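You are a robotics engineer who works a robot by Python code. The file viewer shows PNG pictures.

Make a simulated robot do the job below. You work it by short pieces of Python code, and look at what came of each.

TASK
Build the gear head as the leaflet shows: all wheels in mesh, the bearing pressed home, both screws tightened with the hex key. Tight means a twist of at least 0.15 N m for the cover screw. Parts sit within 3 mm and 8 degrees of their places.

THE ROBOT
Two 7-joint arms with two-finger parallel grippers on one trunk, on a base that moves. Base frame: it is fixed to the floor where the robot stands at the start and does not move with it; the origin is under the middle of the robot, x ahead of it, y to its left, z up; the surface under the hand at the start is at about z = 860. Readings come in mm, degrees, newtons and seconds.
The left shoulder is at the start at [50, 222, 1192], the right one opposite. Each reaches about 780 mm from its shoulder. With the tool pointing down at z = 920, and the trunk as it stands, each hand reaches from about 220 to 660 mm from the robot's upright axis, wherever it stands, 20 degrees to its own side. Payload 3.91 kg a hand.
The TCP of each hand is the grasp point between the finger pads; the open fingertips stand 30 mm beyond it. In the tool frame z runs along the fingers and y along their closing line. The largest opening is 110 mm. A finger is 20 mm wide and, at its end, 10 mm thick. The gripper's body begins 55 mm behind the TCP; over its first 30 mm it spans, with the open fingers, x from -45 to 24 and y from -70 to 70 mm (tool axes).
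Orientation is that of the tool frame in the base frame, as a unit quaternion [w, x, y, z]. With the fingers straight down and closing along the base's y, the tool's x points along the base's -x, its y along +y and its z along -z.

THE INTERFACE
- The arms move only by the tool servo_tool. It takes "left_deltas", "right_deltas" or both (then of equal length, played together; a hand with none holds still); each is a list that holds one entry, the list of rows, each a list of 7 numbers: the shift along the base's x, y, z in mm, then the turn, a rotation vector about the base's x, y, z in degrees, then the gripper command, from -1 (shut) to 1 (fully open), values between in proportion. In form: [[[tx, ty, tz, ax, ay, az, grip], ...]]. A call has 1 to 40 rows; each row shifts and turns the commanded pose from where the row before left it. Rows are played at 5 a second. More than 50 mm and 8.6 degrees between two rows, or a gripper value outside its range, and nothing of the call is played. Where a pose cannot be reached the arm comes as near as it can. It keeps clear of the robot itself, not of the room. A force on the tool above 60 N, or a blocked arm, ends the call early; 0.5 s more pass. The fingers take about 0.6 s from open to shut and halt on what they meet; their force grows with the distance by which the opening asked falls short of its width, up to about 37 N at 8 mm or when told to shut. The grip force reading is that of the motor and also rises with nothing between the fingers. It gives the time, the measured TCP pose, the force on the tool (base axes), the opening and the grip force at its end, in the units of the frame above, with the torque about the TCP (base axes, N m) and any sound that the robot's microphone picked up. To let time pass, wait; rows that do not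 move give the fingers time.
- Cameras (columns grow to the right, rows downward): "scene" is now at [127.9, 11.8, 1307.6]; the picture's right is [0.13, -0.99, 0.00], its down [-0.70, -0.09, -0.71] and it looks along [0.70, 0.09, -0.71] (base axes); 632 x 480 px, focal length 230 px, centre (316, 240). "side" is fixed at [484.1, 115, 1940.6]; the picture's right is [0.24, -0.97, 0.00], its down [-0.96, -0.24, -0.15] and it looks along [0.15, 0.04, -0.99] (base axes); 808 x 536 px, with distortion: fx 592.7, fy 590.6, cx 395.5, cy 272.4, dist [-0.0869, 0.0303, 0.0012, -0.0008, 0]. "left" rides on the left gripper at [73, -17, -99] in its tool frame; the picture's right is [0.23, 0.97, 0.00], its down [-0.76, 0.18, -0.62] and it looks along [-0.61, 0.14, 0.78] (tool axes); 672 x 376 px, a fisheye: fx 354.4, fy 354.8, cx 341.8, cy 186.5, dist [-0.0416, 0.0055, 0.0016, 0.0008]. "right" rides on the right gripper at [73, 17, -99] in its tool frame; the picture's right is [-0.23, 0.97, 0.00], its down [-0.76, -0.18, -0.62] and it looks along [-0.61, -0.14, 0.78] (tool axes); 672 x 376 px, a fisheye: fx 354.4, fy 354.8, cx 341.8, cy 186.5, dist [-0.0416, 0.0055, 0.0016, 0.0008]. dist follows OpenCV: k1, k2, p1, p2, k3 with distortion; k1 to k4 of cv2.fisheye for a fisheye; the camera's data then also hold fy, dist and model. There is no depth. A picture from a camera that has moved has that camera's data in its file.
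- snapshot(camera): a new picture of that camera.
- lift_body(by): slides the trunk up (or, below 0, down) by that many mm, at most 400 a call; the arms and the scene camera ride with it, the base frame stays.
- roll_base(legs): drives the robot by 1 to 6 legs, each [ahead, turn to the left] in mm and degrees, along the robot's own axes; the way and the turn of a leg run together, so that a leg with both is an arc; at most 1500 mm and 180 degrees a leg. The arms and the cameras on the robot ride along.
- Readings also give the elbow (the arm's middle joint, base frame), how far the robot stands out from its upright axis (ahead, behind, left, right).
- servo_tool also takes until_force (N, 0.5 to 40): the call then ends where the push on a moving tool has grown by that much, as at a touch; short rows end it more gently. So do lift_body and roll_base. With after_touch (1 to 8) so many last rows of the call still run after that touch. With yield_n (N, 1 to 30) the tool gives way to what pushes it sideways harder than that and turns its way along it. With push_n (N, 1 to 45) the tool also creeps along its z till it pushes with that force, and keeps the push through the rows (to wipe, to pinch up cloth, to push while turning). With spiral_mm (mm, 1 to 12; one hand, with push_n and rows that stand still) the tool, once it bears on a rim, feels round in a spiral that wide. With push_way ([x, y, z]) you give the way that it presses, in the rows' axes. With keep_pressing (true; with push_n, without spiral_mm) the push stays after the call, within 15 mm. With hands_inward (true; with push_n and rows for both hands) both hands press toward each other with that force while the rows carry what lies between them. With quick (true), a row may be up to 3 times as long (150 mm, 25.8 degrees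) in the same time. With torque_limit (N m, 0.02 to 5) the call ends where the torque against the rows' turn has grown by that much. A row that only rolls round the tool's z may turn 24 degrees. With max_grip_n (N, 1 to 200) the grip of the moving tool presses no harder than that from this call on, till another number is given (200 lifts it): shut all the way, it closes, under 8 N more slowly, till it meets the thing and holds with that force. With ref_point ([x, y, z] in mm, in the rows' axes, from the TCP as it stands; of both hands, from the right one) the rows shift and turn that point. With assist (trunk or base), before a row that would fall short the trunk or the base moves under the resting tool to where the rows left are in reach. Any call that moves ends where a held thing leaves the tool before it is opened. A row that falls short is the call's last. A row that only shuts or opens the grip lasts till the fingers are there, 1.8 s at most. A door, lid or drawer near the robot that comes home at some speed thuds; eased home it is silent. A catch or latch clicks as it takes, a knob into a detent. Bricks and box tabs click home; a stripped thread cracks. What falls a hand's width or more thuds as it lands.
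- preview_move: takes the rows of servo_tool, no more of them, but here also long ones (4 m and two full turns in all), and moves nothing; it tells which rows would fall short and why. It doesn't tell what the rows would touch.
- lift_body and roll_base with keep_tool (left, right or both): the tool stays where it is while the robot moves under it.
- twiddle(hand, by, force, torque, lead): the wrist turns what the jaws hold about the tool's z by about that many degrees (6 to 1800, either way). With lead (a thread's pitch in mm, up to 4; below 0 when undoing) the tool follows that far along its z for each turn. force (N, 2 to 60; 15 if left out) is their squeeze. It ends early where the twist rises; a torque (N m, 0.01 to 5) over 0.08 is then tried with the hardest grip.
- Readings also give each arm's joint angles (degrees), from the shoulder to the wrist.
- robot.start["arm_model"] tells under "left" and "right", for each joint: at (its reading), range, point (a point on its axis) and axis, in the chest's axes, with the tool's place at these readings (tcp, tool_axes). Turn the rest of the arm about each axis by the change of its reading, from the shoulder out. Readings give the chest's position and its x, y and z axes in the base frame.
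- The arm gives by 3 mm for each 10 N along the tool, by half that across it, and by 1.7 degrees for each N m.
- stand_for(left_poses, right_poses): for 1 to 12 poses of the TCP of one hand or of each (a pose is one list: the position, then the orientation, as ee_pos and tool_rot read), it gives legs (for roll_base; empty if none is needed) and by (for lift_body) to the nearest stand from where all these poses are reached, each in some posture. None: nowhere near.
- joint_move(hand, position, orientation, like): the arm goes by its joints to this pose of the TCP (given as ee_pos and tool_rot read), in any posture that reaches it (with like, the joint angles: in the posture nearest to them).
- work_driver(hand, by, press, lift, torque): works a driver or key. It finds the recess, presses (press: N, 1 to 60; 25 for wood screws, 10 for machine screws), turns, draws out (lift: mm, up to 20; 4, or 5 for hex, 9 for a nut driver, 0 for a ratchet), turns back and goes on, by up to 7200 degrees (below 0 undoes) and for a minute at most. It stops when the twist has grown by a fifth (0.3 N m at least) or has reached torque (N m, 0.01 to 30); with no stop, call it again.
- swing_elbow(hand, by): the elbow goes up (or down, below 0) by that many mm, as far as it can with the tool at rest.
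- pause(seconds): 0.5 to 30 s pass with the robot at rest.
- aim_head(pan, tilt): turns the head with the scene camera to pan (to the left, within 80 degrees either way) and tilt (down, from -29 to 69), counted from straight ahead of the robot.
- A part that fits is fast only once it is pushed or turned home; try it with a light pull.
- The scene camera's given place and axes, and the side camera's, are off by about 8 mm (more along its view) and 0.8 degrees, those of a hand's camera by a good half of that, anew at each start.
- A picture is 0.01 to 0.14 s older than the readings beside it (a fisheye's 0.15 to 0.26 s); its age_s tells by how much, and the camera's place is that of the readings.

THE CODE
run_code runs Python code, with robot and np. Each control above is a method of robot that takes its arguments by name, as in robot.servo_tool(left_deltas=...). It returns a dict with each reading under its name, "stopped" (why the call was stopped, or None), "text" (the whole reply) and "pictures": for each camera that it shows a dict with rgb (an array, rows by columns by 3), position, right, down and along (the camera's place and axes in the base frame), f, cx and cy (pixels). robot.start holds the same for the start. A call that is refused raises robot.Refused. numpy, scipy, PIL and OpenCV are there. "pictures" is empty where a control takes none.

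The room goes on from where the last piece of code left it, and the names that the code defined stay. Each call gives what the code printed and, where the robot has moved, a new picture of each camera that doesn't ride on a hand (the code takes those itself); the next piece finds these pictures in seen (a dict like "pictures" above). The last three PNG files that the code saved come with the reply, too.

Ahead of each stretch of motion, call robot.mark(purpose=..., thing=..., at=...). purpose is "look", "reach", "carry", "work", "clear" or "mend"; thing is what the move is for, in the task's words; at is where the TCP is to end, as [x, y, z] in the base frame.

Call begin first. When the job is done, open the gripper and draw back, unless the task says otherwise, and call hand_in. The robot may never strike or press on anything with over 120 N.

Request:
begin()

```text
The code runs in /workdir/runs/start0.
clock: 0.0
left_ee_pos: [281.1, 193.5, 1208.9]
left_tool_rot: [0.0, 0.0, 1.0, 0.0]
left_wrist_force: [0.4, -0.4, 0.1]
left_wrist_torque: [-0.02, -0.02, 0.01]
left_opening: 109.9
left_gripper_force: 0.1
left_joint angles: [-15.2, 132.4, 51.3, 123.8, -40.5, 87.9, -121.9]
left_elbow: [116.9, 431.7, 1394.3]
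right_ee_pos: [387.2, -113.1, 1159.4]
right_tool_rot: [-0.001, 0.0, 1.0, -0.001]
right_wrist_force: [0.4, 0.7, -0.1]
right_wrist_torque: [-0.01, 0.0, -0.04]
right_opening: 109.8
right_gripper_force: 0.1
right_joint angles: [96.5, 31.7, -67.1, 105.0, -77.0, 113.6, -102.9]
right_elbow: [312.9, -365.0, 1227.8]
trunk travel left (down, up): [-434.0, 48.0]
robot x, y, heading: [-0.3, -1.8, 0.0]
stands out: [433.0, 293.0, 502.0, 430.0]
chest position: [0.4, -0.7, 1192.7]
chest axes: [[1.0, 0.0, 0.0], [0.0, 1.0, 0.0], [0.0, 0.0, 1.0]]
head pan, tilt: [7.6, 45.0]
at 0 s; pictures: scene, side
```

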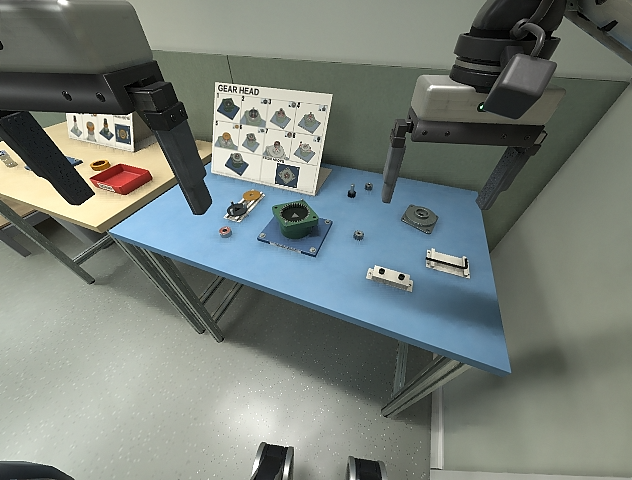

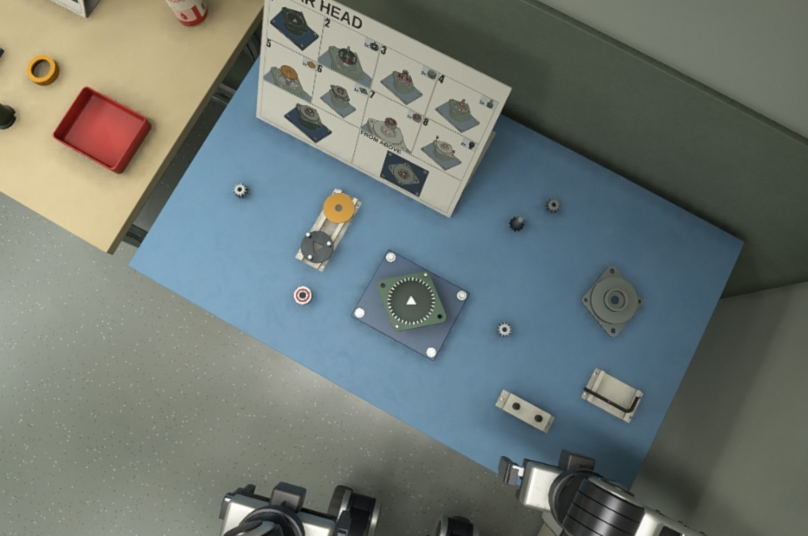

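```python
import cv2, time
from PIL import Image
print(robot.start.keys())
print(robot.start['arm_model'])
P=robot.start['pictures']
for k,v in P.items():
    print(k,{a:b for a,b in v.items() if a!='rgb'})
def save(img,name,s=1,box=None):
    if box: img=img[box[1]:box[3],box[0]:box[2]]
    img=cv2.resize(np.ascontiguousarray(img),None,fx=s,fy=s,interpolation=cv2.INTER_CUBIC)
    Image.fromarray(img).save(name)
save(P['side']['rgb'],'a.png',5,(240,0,530,230))
save(P['scene']['rgb'],'b.png',8,(195,70,350,210))
l=robot.snapshot(camera='left');r=robot.snapshot(camera='right')
print(l['text'])
save(np.vstack([l['pictures']['left']['rgb'],r['pictures']['right']['rgb']]),'c.png',2)
```

```text
dict_keys(['stopped', 'text', 'clock', 'left_ee_pos', 'left_tool_rot', 'left_wrist_force', 'left_wrist_torque', 'left_opening', 'left_gripper_force', 'left_joint angles', 'left_elbow', 'right_ee_pos', 'right_tool_rot', 'right_wrist_force', 'right_wrist_torque', 'right_opening', 'right_gripper_force', 'right_joint angles', 'right_elbow', 'trunk travel left (down, up)', 'robot x, y, heading', 'stands out', 'chest position', 'chest axes', 'head pan, tilt', 'pictures', 'arm_model'])
{'left': {'at': [-15.25, 132.42, 51.33, 123.8, -40.52, 87.89, -121.91], 'range': [[-66.0, 170.0], [-23.0, 147.0], [-147.0, 147.0], [2.0, 144.0], [-164.0, 164.0], [-115.0, 115.0], [-172.0, 172.0]], 'point': [[50.0, 157.8, 0.0], [50.0, 222.2, 0.0], [65.8, 288.1, 58.1], [117.9, 431.4, 201.5], [177.9, 359.6, 213.3], [281.4, 193.5, 206.2], [281.3, 193.4, 151.2]], 'axis': [[0.0, -1.0, 0.0], [0.9648, 0.0, -0.263], [-0.1774, -0.7382, -0.6509], [0.632, 0.4215, -0.6503], [-0.5282, 0.8483, 0.0365], [0.8489, 0.5286, -0.0014], [0.001, 0.0011, 1.0]], 'slides': [False, False, False, False, False, False, False], 'tcp': [281.2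, 193.3, 16.2], 'tool_axes': [[-1.0, 0.0, 0.001], [0.0, 1.0, -0.0011], [-0.001, -0.0011, -1.0]]}, 'right': {'at': [96.46, 31.69, -67.13, 104.97, -76.99, 113.63, -102.87], 'range': [[-66.0, 170.0], [-23.0, 147.0], [-147.0, 147.0], [2.0, 144.0], [-164.0, 164.0], [-115.0, 115.0], [-172.0, 172.0]], 'point': [[50.0, -157.8, 0.0], [50.0, -222.2, 0.0], [125.5, -269.1, 8.5], [310.4, -362.9, 37.3], [347.8, -286.7, 78.3], [387.7, -111.8, 156.9], [387.7, -111.8, 101.9]], 'axis': [[0.0, -1.0, 0.0], [0.1124, 0.0, -0.9937], [0.8455, -0.5254, 0.0957], [-0.3065, -0.3306, 0.8926], [0.204, 0.8931, 0.4009], [-0.9749, 0.2227, 0.0001], [-0.0001, 0.0, -1.0]], 'slides': [False, False, False, False, False, False, False], 'tcp': [387.7, -111.8, -33.1], 'tool_axes': [[-1.0, -0.0001, 0.0001], [-0.0001, 1.0, 0.0], [-0.0001, 0.0, -1.0]]}}
scene {'position': array([ 127.9,   11.8, 1307.6]), 'right': array([ 0.1331, -0.9911,  0.    ]), 'down': array([-0.7009, -0.0941, -0.707 ]), 'along': array([ 0.7007,  0.0941, -0.7072]), 'f': 230.0, 'cx': 316.0, 'cy': 240.0, 'age_s': 0.048}
right {'position': array([ 314.9,  -92.7, 1257.9]), 'right': array([ 2.269e-01,  9.739e-01, -3.000e-04]), 'down': array([ 0.7621, -0.1774,  0.6227]), 'along': array([ 0.6064, -0.1416, -0.7825]), 'f': 354.4, 'cx': 341.8, 'cy': 186.5, 'fy': 354.8, 'dist': array([-0.0416,  0.0055,  0.0016,  0.0008]), 'model': 'fisheye', 'age_s': 0.207}
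left {'position': array([ 207.3,  176.9, 1306.5]), 'right': array([-2.285e-01,  9.736e-01, -7.000e-04]), 'down': array([0.7613, 0.1791, 0.6231]), 'along': array([ 0.6067,  0.1418, -0.7821]), 'f': 354.4, 'cx': 341.8, 'cy': 186.5, 'fy': 354.8, 'dist': array([-0.0416,  0.0055,  0.0016,  0.0008]), 'model': 'fisheye', 'age_s': 0.229}
side {'position': array([ 484.1,  115. , 1940.6]), 'right': array([ 0.2449, -0.9696,  0.    ]), 'down': array([-0.958 , -0.242 , -0.1538]), 'along': array([ 0.1491,  0.0377, -0.9881]), 'f': 592.7, 'cx': 395.5, 'cy': 272.4, 'fy': 590.6, 'dist': array([-0.0869,  0.0303,  0.0012, -0.0008,  0.    ]), 'model': 'radial', 'age_s': 0.083}
taken
at 0 s; pictures: a.png, b.png, c.png
```

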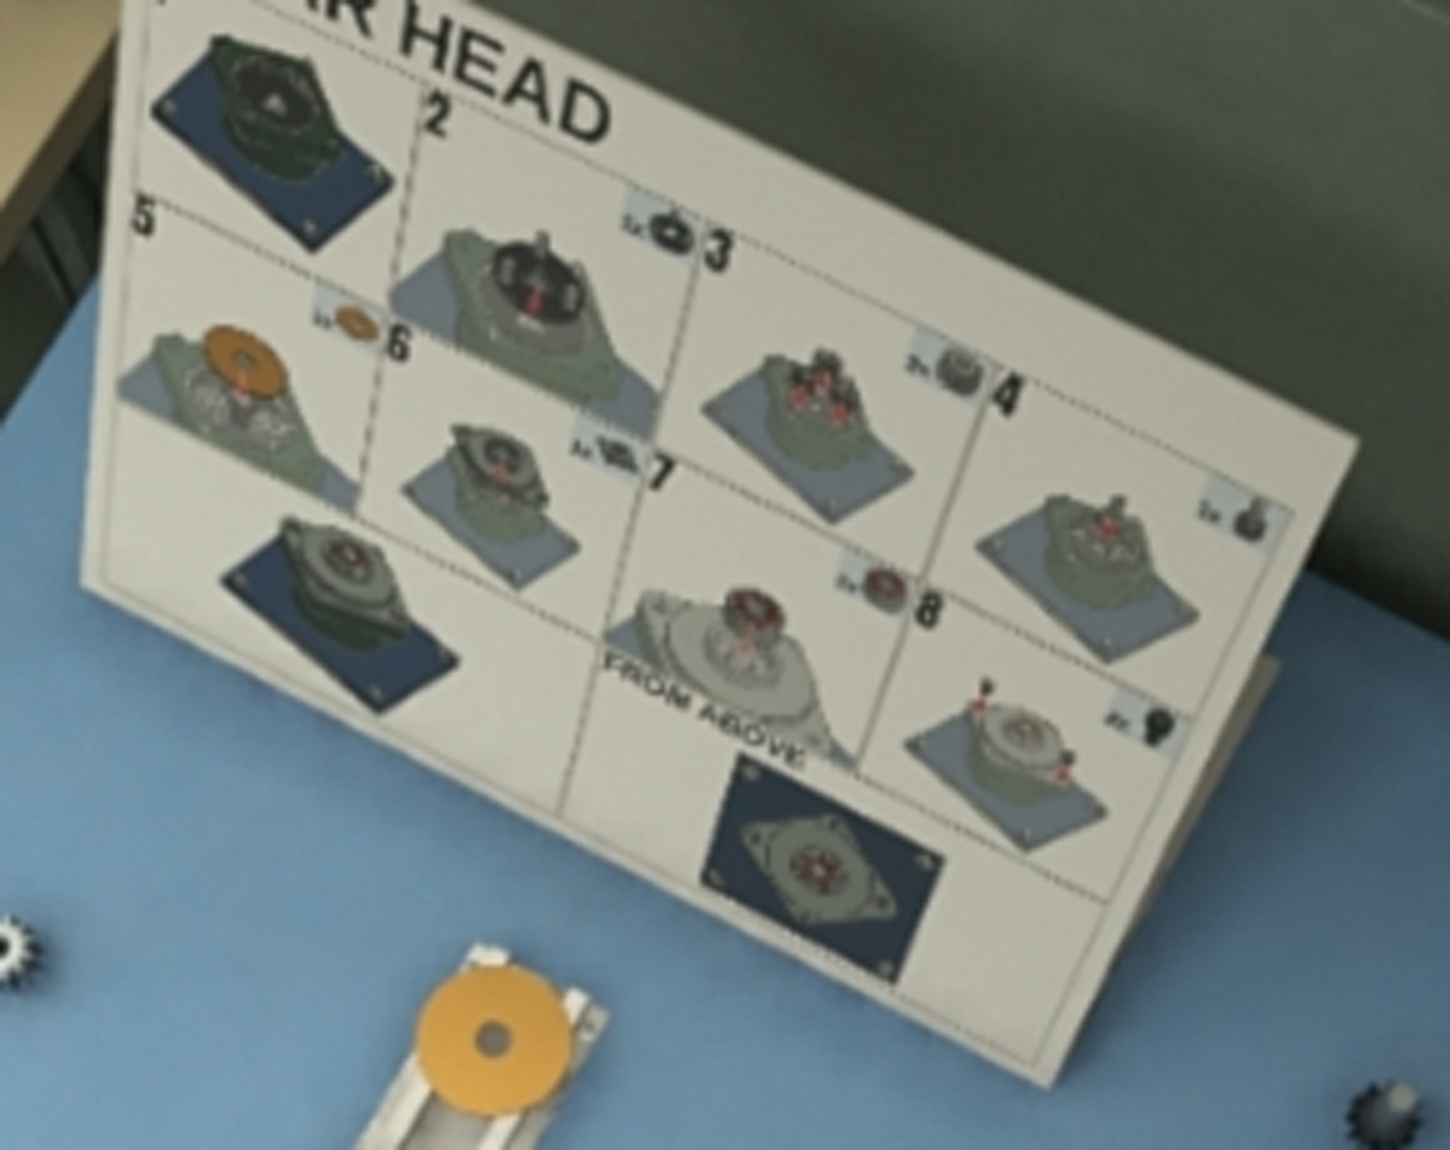

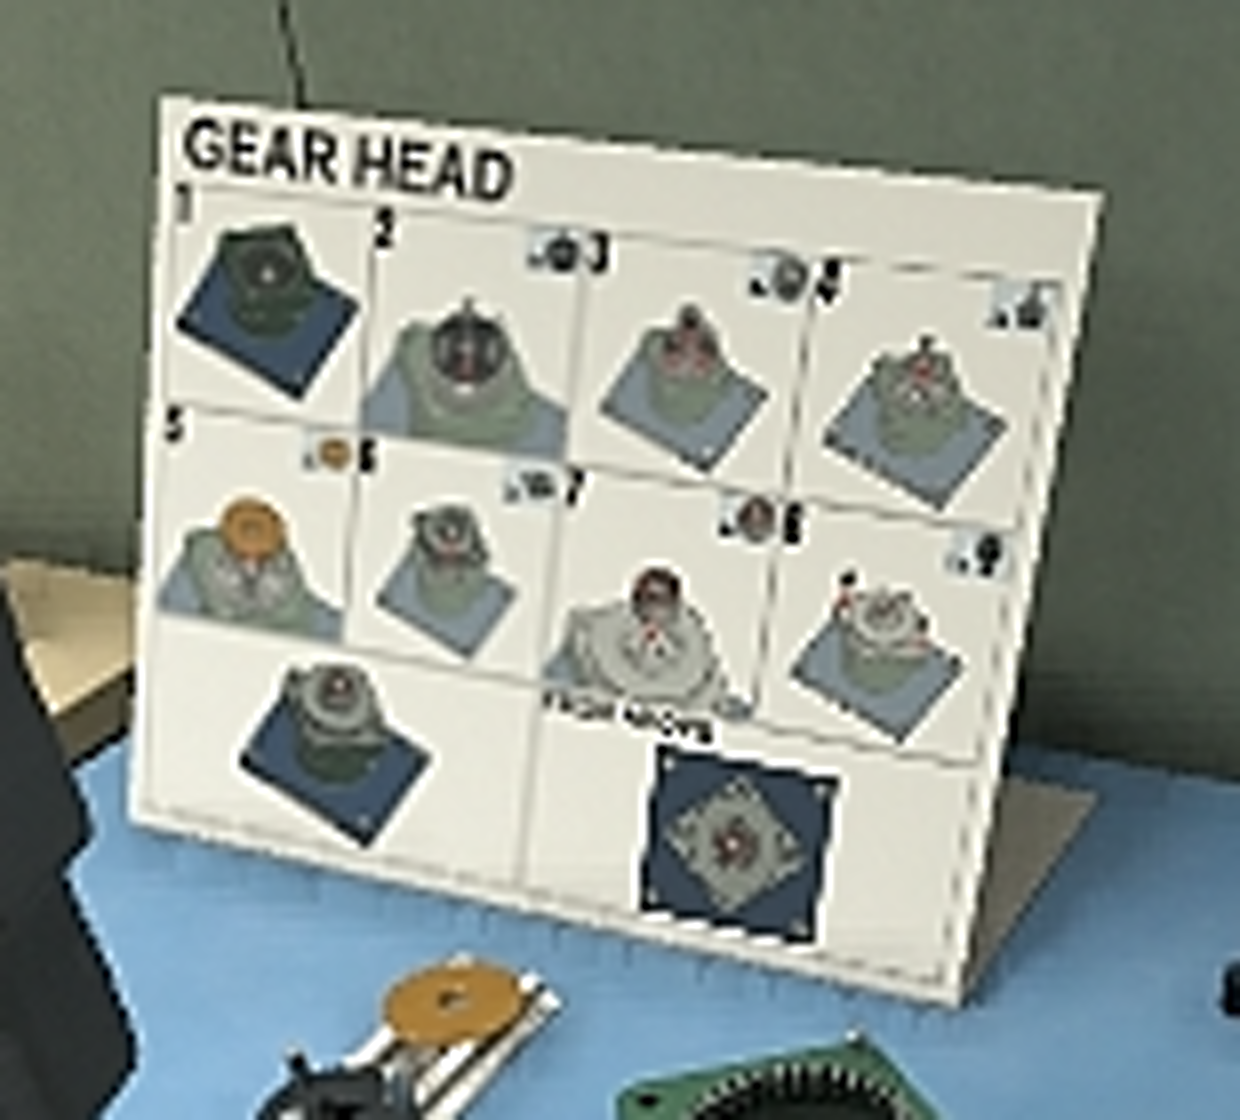

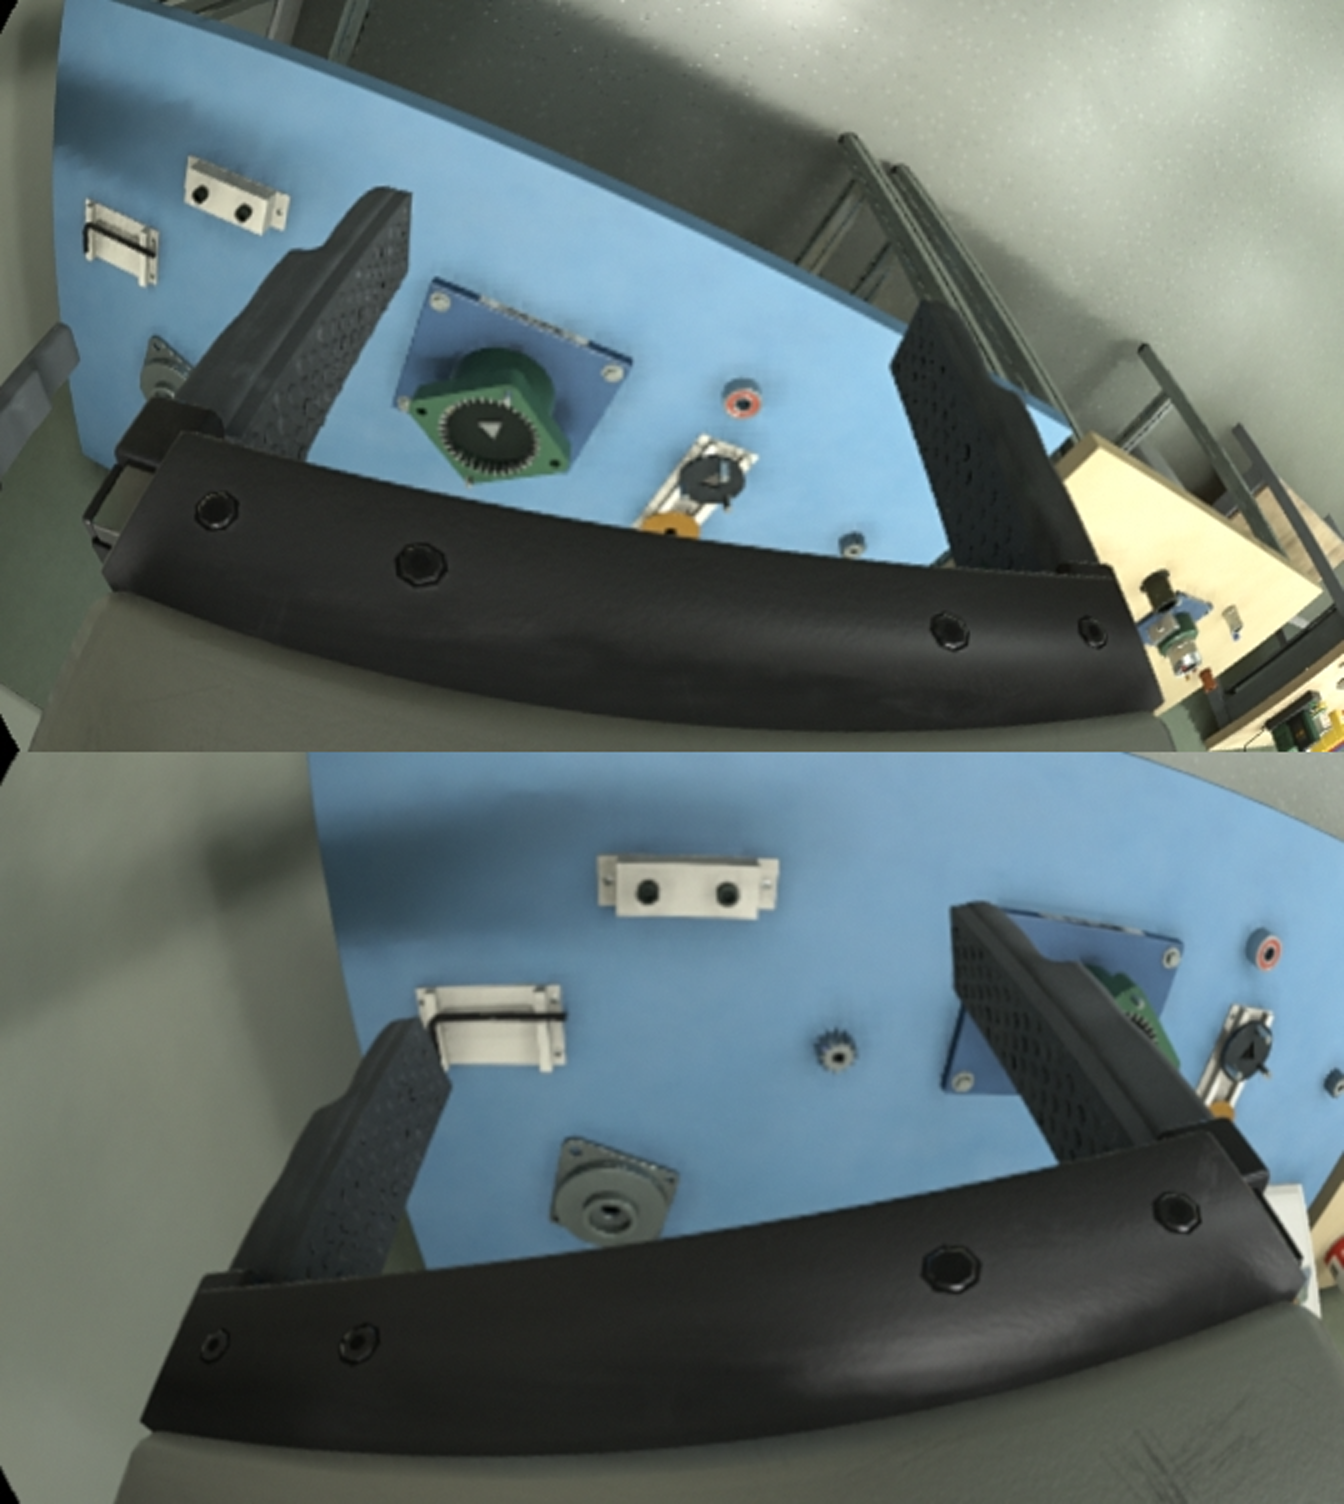

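```python
from scipy.spatial.transform import Rotation as Rot
from scipy.optimize import least_squares
np.set_printoptions(precision=2,suppress=True,linewidth=160)
def camR(c): return np.array([c['right'],c['down'],c['along']]).T
def K(c): return np.array([[c['f'],0,c['cx']],[0,c.get('fy',c['f']),c['cy']],[0,0,1.]])
def proj(c,X):
    X=np.atleast_2d(np.asarray(X,float))
    q=(X-c['position'])@camR(c)
    m=c.get('model')
    x=q[:,0]/q[:,2];y=q[:,1]/q[:,2]
    if m=='fisheye':
        r=np.hypot(q[:,0],q[:,1])+1e-12;th=np.arctan2(r,q[:,2]);k=c['dist']
        td=th*(1+k[0]*th**2+k[1]*th**4+k[2]*th**6+k[3]*th**8)
        x=q[:,0]/r*td;y=q[:,1]/r*td
    elif m=='radial':
        k1,k2,p1,p2,k3=c['dist'];r2=x*x+y*y;f=1+k1*r2+k2*r2**2+k3*r2**3
        x,y=x*f+2*p1*x*y+p2*(r2+2*x*x),y*f+p1*(r2+2*y*y)+2*p2*x*y
    return np.c_[x*c['f']+c['cx'],y*c.get('fy',c['f'])+c['cy']]
def ray(c,uv):
    uv=np.asarray(uv,float).reshape(-1,1,2);m=c.get('model')
    if m=='fisheye': n=cv2.fisheye.undistortPoints(uv,K(c),np.array(c['dist'],float))
    elif m=='radial': n=cv2.undistortPoints(uv,K(c),np.array(c['dist'],float))
    else: n=cv2.undistortPoints(uv,K(c),None)
    n=n.reshape(-1,2);d=np.c_[n,np.ones(len(n))]@camR(c).T
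    return d/np.linalg.norm(d,axis=1)[:,None]
def onz(c,uv,z):
    d=ray(c,uv);return c['position']+d*((z-c['position'][2])/d[:,2])[:,None]
def tri(obs):
    A=np.zeros((3,3));b=np.zeros(3)
    for c,uv in obs:
        d=ray(c,uv)[0];M=np.eye(3)-np.outer(d,d);A+=M;b+=M@c['position']
    X=np.linalg.solve(A,b)
    return X,[proj(c,X)[0]-uv for c,uv in obs]
def ortho(c,cen,z,half=50,s=8):
    # view from above; up = +x, right = -y
    n=int(2*half*s);g=(np.arange(n)+.5)/s-half
    U,V=np.meshgrid(g,g)
    X=np.c_[cen[0]-V.ravel(),cen[1]-U.ravel(),np.full(n*n,z)]
    p=proj(c,X).astype(np.float32)
    return cv2.remap(c['rgb'],p[:,0].reshape(n,n),p[:,1].reshape(n,n),cv2.INTER_CUBIC)
S0=P
save(P['side']['rgb'],'a.png',6,(270,175,490,370))
save(P['side']['rgb'],'b.png',6,(480,185,660,440))
save(P['scene']['rgb'],'c.png',6,(205,170,480,305))
for n,uv,z in [('hous',(411,300),915),('carrier',(317,246),885),('washer',(339,207),885),('bearing',(303,295),870),('p1',(241,190),872),('p2',(504.5,329),872),('p3',(553.5,205),872),('sun',(516,224),872),('cover',(613,300),870),('s1',(516,406),890),('s2',(538.5,419),890),('key',(583,390),880),('keyb',(629,411),880),('t1',(130,265),860),('t2',(500,474),860),('t3',(744,241),860),('t4',(636,480),860),('leafL',(257,117),860),('leafR',(450,217),860)]:
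    print(n,onz(P['side'],uv,z))
```

```text
hous [[598.2  116.06 915.  ]]
carrier [[655.72 305.58 885.  ]]
washer [[736.34 285.84 885.  ]]
bearing [[563.93 308.89 870.  ]]
p1 [[726.86 475.78 872.  ]]
p2 [[593.01 -60.37 872.  ]]
p3 [[842.24 -99.78 872.  ]]
sun [[788.73 -38.87 872.  ]]
cover [[ 693.78 -244.22  870.  ]]
s1 [[ 464.61 -106.96  890.  ]]
s2 [[ 452.13 -150.37  890.  ]]
key [[ 520.17 -219.65  880.  ]]
keyb [[ 503.52 -308.32  880.  ]]
t1 [[538.99 643.28 860.  ]]
t2 [[ 340.94 -112.27  860.  ]]
t3 [[ 870.61 -476.75  860.  ]]
t4 [[ 387.25 -353.49  860.  ]]
leafL [[879.11 492.68 860.  ]]
leafR [[774.57  82.94 860.  ]]
at 0 s; pictures: a.png, b.png, c.png
```

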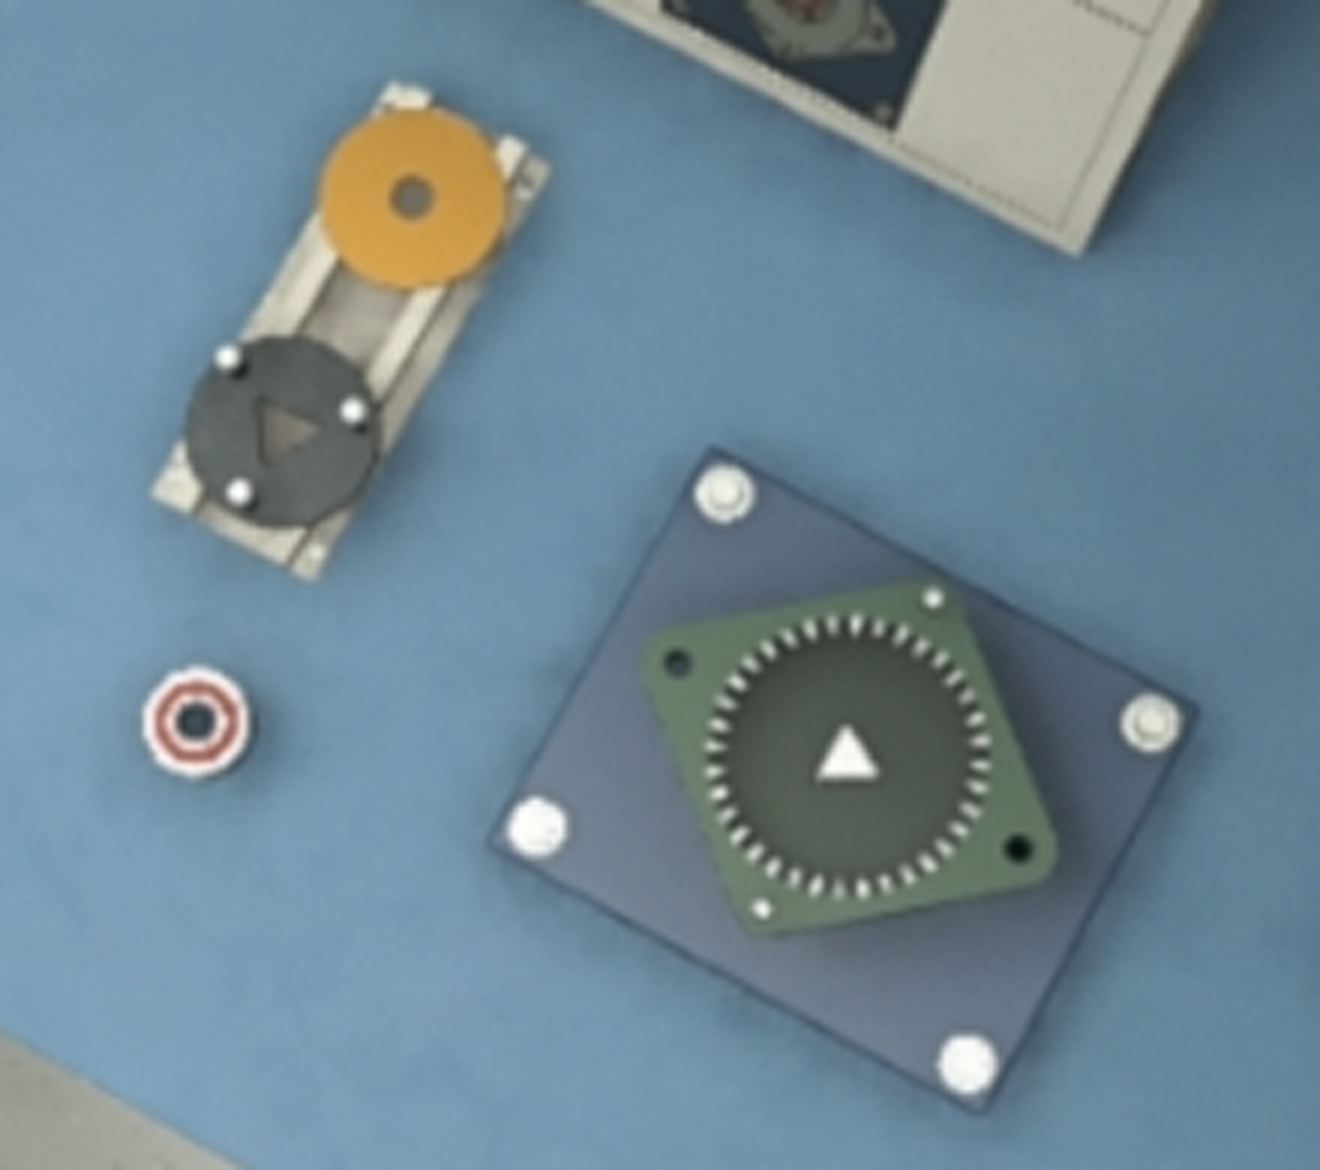

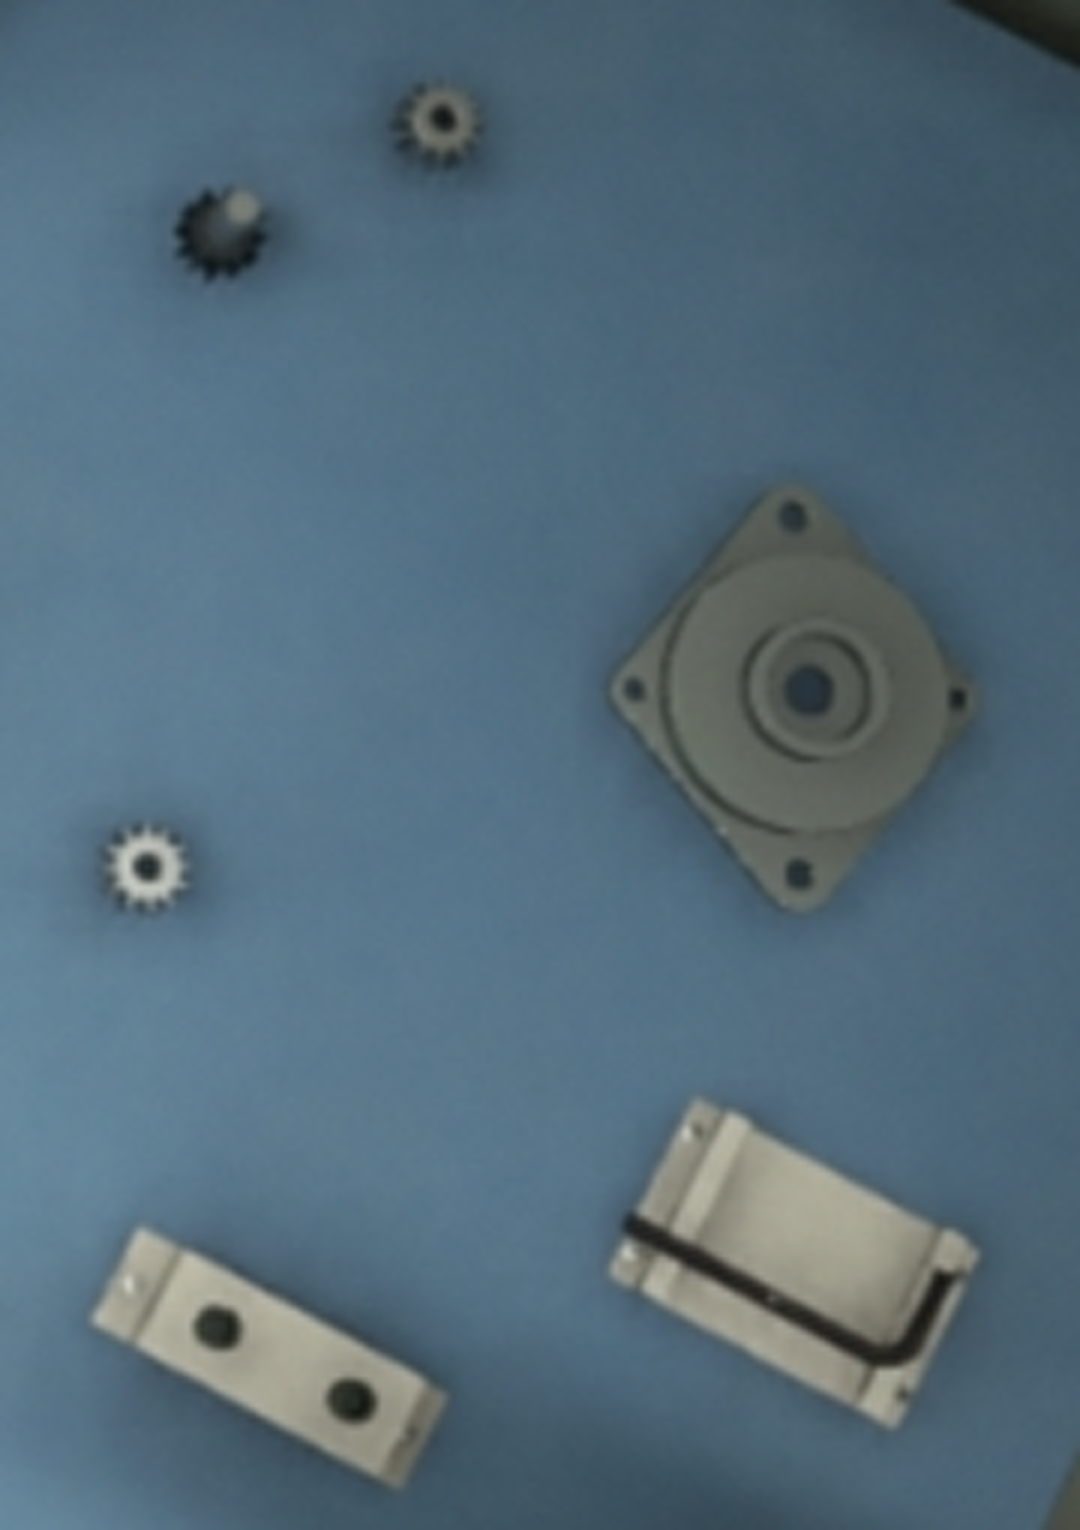

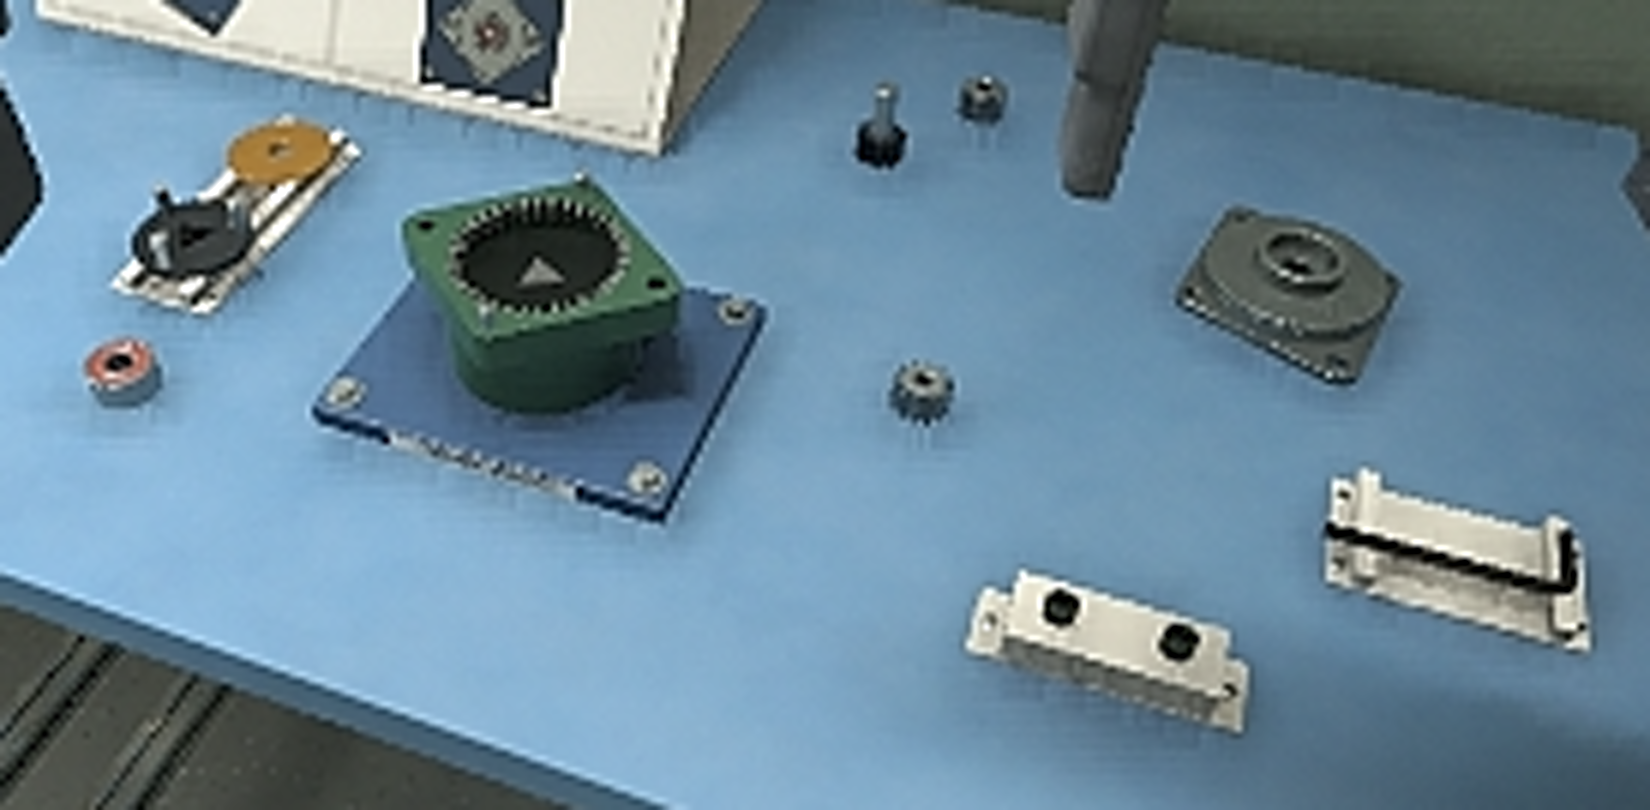

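```python
save(P['scene']['rgb'],'a.png',3,(150,230,632,480))
save(P['side']['rgb'],'b.png',3,(200,400,808,536))
a=np.radians(-14.7);Ut=np.array([np.cos(a),np.sin(a),0]);Vt=np.array([-np.sin(a),np.cos(a),0])
def uvz(X): X=np.ravel(X);return np.array([X@Ut,X@Vt,X[2]])
for uv in [(432,400),(430,468),(445,478),(600,479),(385,416),(220,341)]:
    X=onz(P['scene'],uv,0);print(uv,X,uvz(X))
print(tri([(P['scene'],(273,462)),(P['side'],(355,510))]))
print(tri([(P['scene'],(367,475)),(P['side'],(455,535))]))
for uv in [(511,373),(108,232),(478,191)]:
    X=onz(P['scene'],uv,860);print(uv,X,uvz(X))
def Rdown(yaw): return Rot.from_euler('z',yaw,degrees=True)*Rot.from_quat([0,1,0,0])
def q2R(q): return Rot.from_quat([q[1],q[2],q[3],q[0]])
def R2q(R): q=R.as_quat();return [float(q[3]),float(q[0]),float(q[1]),float(q[2])]
def pose(p,yaw): return [float(x) for x in p]+R2q(Rdown(yaw))
print(robot.stand_for(left_poses=[pose((598,116,950),-15),pose((656,306,910),-15),pose((736,286,910),-15),pose((564,309,895),-15),pose((727,476,895),-15)],
 right_poses=[pose((598,116,950),-15),pose((842,-100,895),-15),pose((789,-39,915),-15),pose((694,-244,895),-15),pose((460,-110,915),-15),pose((510,-270,915),-15)]))
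```

```text
(432, 400) [[ 433.52 -502.09    0.  ]] [ 546.74 -375.65    0.  ]
(430, 468) [[ 194.64 -443.64    0.  ]] [ 300.84 -379.72    0.  ]
(445, 478) [[ 173.41 -496.37    0.  ]] [ 293.69 -436.12    0.  ]
(600, 479) [[  251.89 -1101.37     0.  ]] [  523.13 -1001.4      0.  ]
(385, 416) [[ 341.91 -276.53    0.  ]] [ 400.89 -180.72    0.  ]
(220, 341) [[561.37 611.15   0.  ]] [387.91 733.6    0.  ]
(array([127.38, 123.26, 487.65]), [array([-0.09,  0.04]), array([ 0.07, -0.02])])
(array([ 135.74, -113.  ,  516.08]), [array([0.83, 0.12]), array([-0.84, -0.22])])
(511, 373) [[ 291.63 -309.29  860.  ]] [ 360.57 -225.16  860.  ]
(108, 232) [[524.42 663.37 860.  ]] [338.92 774.73 860.  ]
(478, 191) [[ 886.88 -457.8   860.  ]] [ 974.02 -217.76  860.  ]
{'stopped': None, 'text': 'legs: None\nby: None', 'legs': None, 'by': None, 'pictures': {}}
at 0 s; pictures: scene, side, a.png, b.png
```

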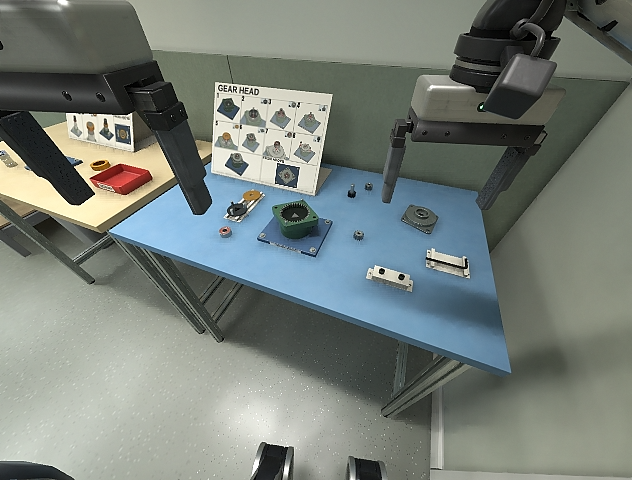

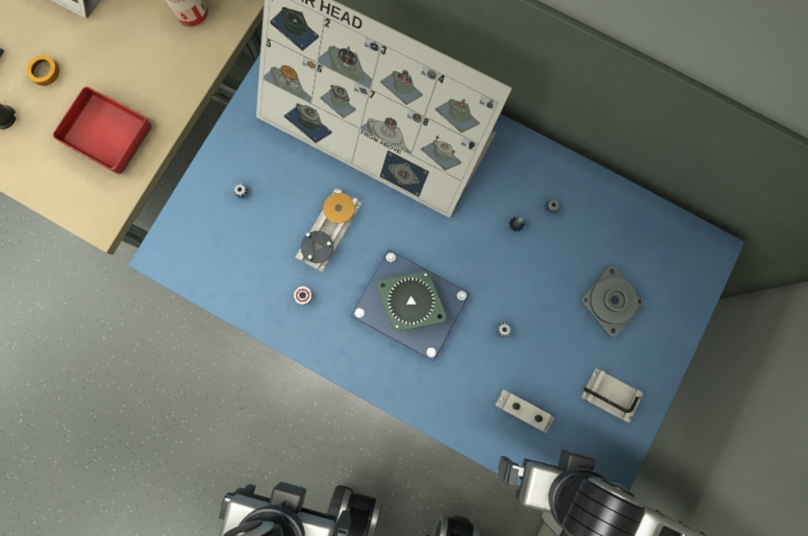

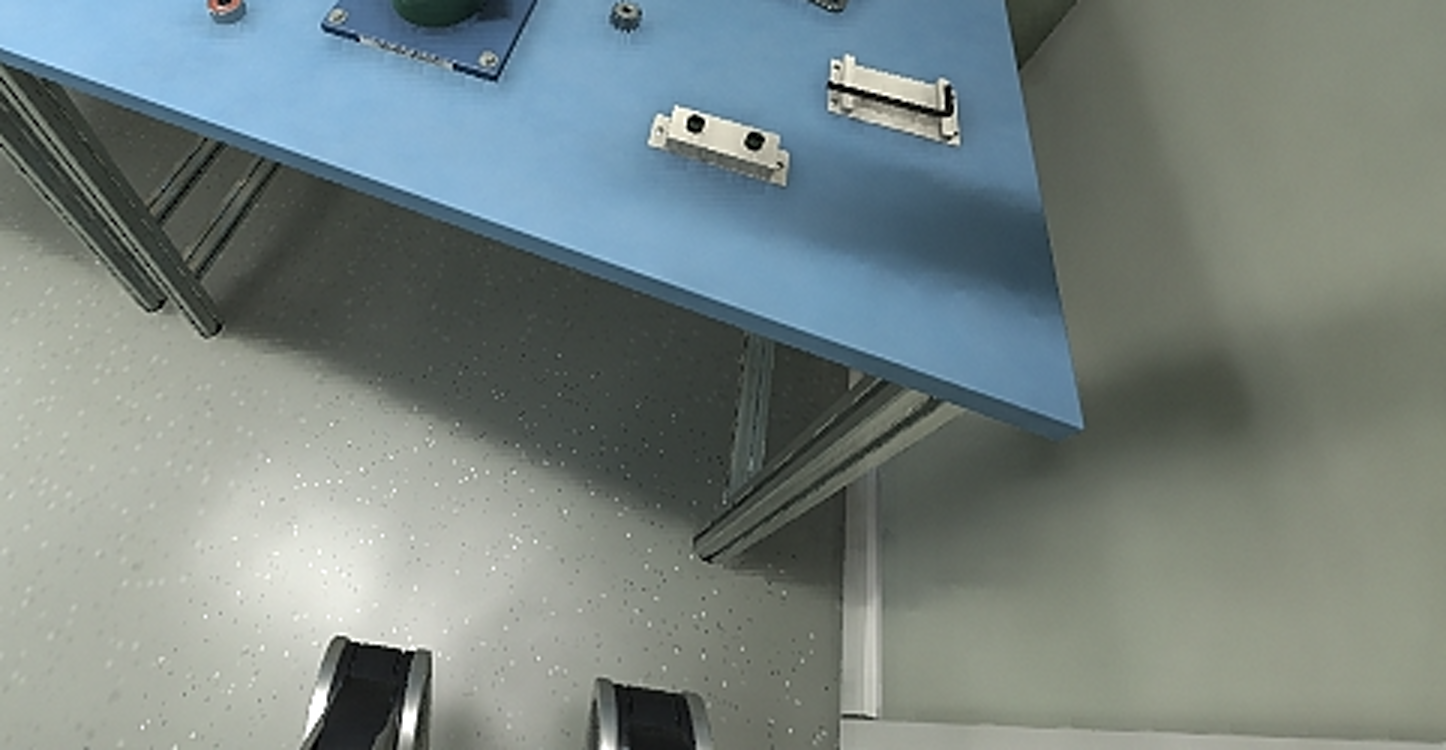

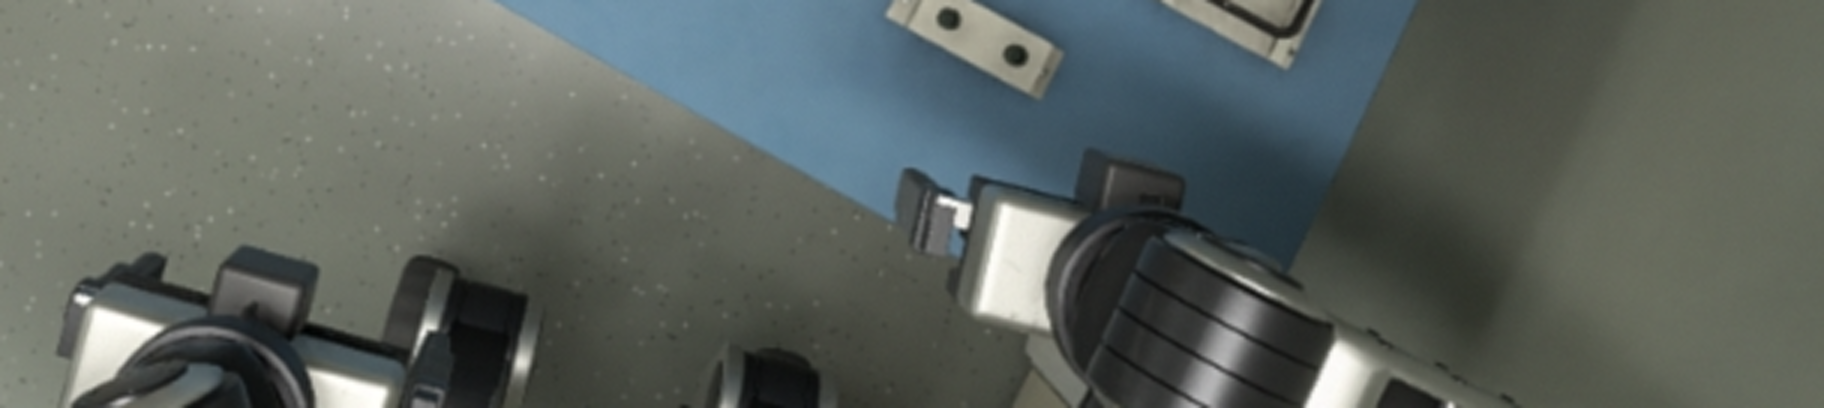

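```python
robot.mark(purpose='look',thing='room beside the base',at=[387,-113,1159])
r=robot.aim_head(pan=-80,tilt=69)
print(r['text'])
s=robot.snapshot(camera='scene')['pictures']['scene'];Sw=s
print({a:b for a,b in s.items() if a!='rgb'})
save(s['rgb'],'a.png',2)
```

```text
clock: 2.0
left_ee_pos: [281.1, 193.5, 1208.9]
left_tool_rot: [0.0, 0.0, 1.0, 0.0]
left_wrist_force: [0.4, -0.1, -0.4]
left_wrist_torque: [0.01, 0.0, -0.01]
left_opening: 109.9
left_gripper_force: 0.0
left_joint angles: [-15.3, 132.4, 51.3, 123.8, -40.5, 87.9, -121.9]
left_elbow: [116.9, 431.7, 1394.3]
right_ee_pos: [387.2, -113.1, 1159.4]
right_tool_rot: [-0.001, 0.0, 1.0, -0.001]
right_wrist_force: [-0.9, 0.3, 0.1]
right_wrist_torque: [-0.02, -0.01, 0.01]
right_opening: 109.8
right_gripper_force: 0.0
right_joint angles: [96.5, 31.7, -67.1, 105.0, -77.0, 113.6, -102.9]
right_elbow: [312.9, -365.0, 1227.8]
trunk travel left (down, up): [-434.0, 48.0]
robot x, y, heading: [-0.3, -1.8, 0.0]
stands out: [433.0, 293.0, 502.0, 430.0]
chest position: [0.4, -0.7, 1192.7]
chest axes: [[1.0, 0.0, 0.0], [0.0, 1.0, 0.0], [0.0, 0.0, 1.0]]
head pan, tilt: [-79.9, 68.7]
{'position': array([  50.5,  -58.9, 1276.4]), 'right': array([-0.98, -0.18,  0.  ]), 'down': array([-0.16,  0.92, -0.36]), 'along': array([ 0.06, -0.36, -0.93]), 'f': 230.0, 'cx': 316.0, 'cy': 240.0, 'age_s': 0.037}
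at 2 s; pictures: scene, side, a.png
```

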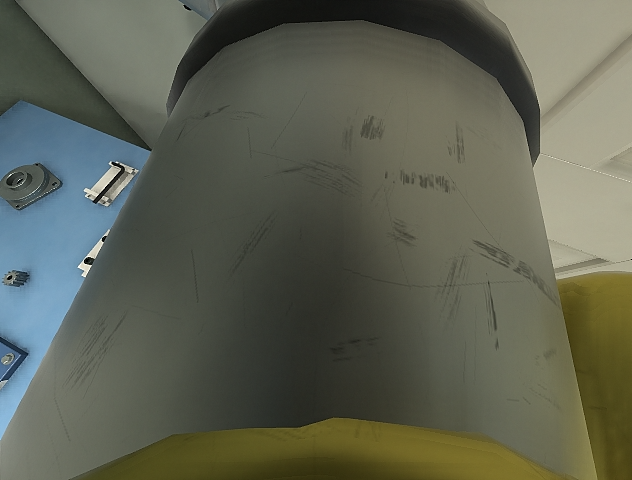

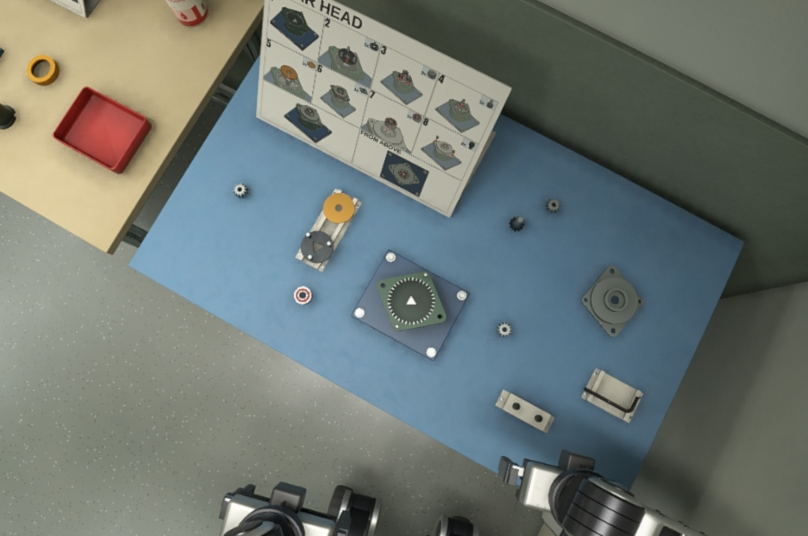

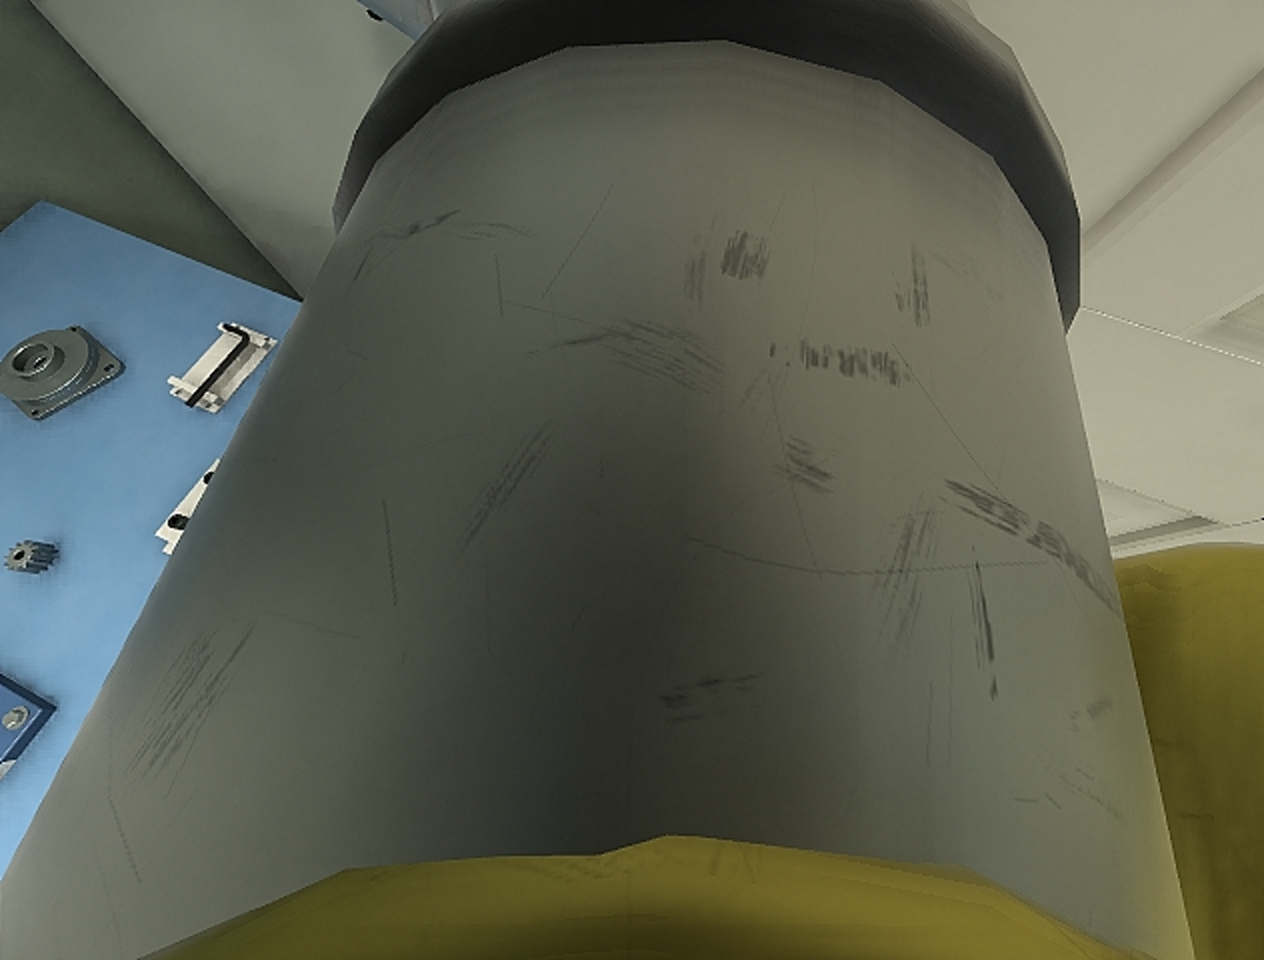

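```python
L=dict(h=(598,116,950),car=(656,306,910),was=(736,286,910),bea=(564,309,895),p1=(727,476,900))
Rr=dict(h=(598,116,950),p3=(842,-100,900),sun=(789,-39,925),cov=(694,-244,900),scr=(460,-110,915),key=(510,-270,915))
def sf(l,r):
    kw={}
    if l: kw['left_poses']=[pose(L[k],-15) for k in l]
    if r: kw['right_poses']=[pose(Rr[k],0) for k in r]
    t=time.time();o=robot.stand_for(**kw);print(l,r,o['text'].replace('\n',' '),round(time.time()-t,1))
sf(list(L),[])
sf([],list(Rr))
sf([],['p3'])
sf(['h','car','was','bea'],list(Rr))
sf(list(L),['h','sun','cov','scr','key'])
sf(list(L),list(Rr))
```

```text
['h', 'car', 'was', 'bea', 'p1'] [] legs: [[0.0, 18.4], [237.2, 0.0], [0.0, -33.4]] by: 0.0 0.3
[] ['h', 'p3', 'sun', 'cov', 'scr', 'key'] legs: [[0.0, 45.0], [212.1, 0.0], [0.0, 15.0]] by: 0.0 0.2
[] ['p3'] legs: [[150.0, 0.0], [0.0, 60.0]] by: -100.0 0.5
['h', 'car', 'was', 'bea'] ['h', 'p3', 'sun', 'cov', 'scr', 'key'] legs: None by: None 0.4
['h', 'car', 'was', 'bea', 'p1'] ['h', 'sun', 'cov', 'scr', 'key'] legs: [[0.0, 33.7], [270.4, 0.0], [0.0, -33.7]] by: -200.0 0.3
['h', 'car', 'was', 'bea', 'p1'] ['h', 'p3', 'sun', 'cov', 'scr', 'key'] legs: None by: None 0.4
at 2 s; pictures: scene, side
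```

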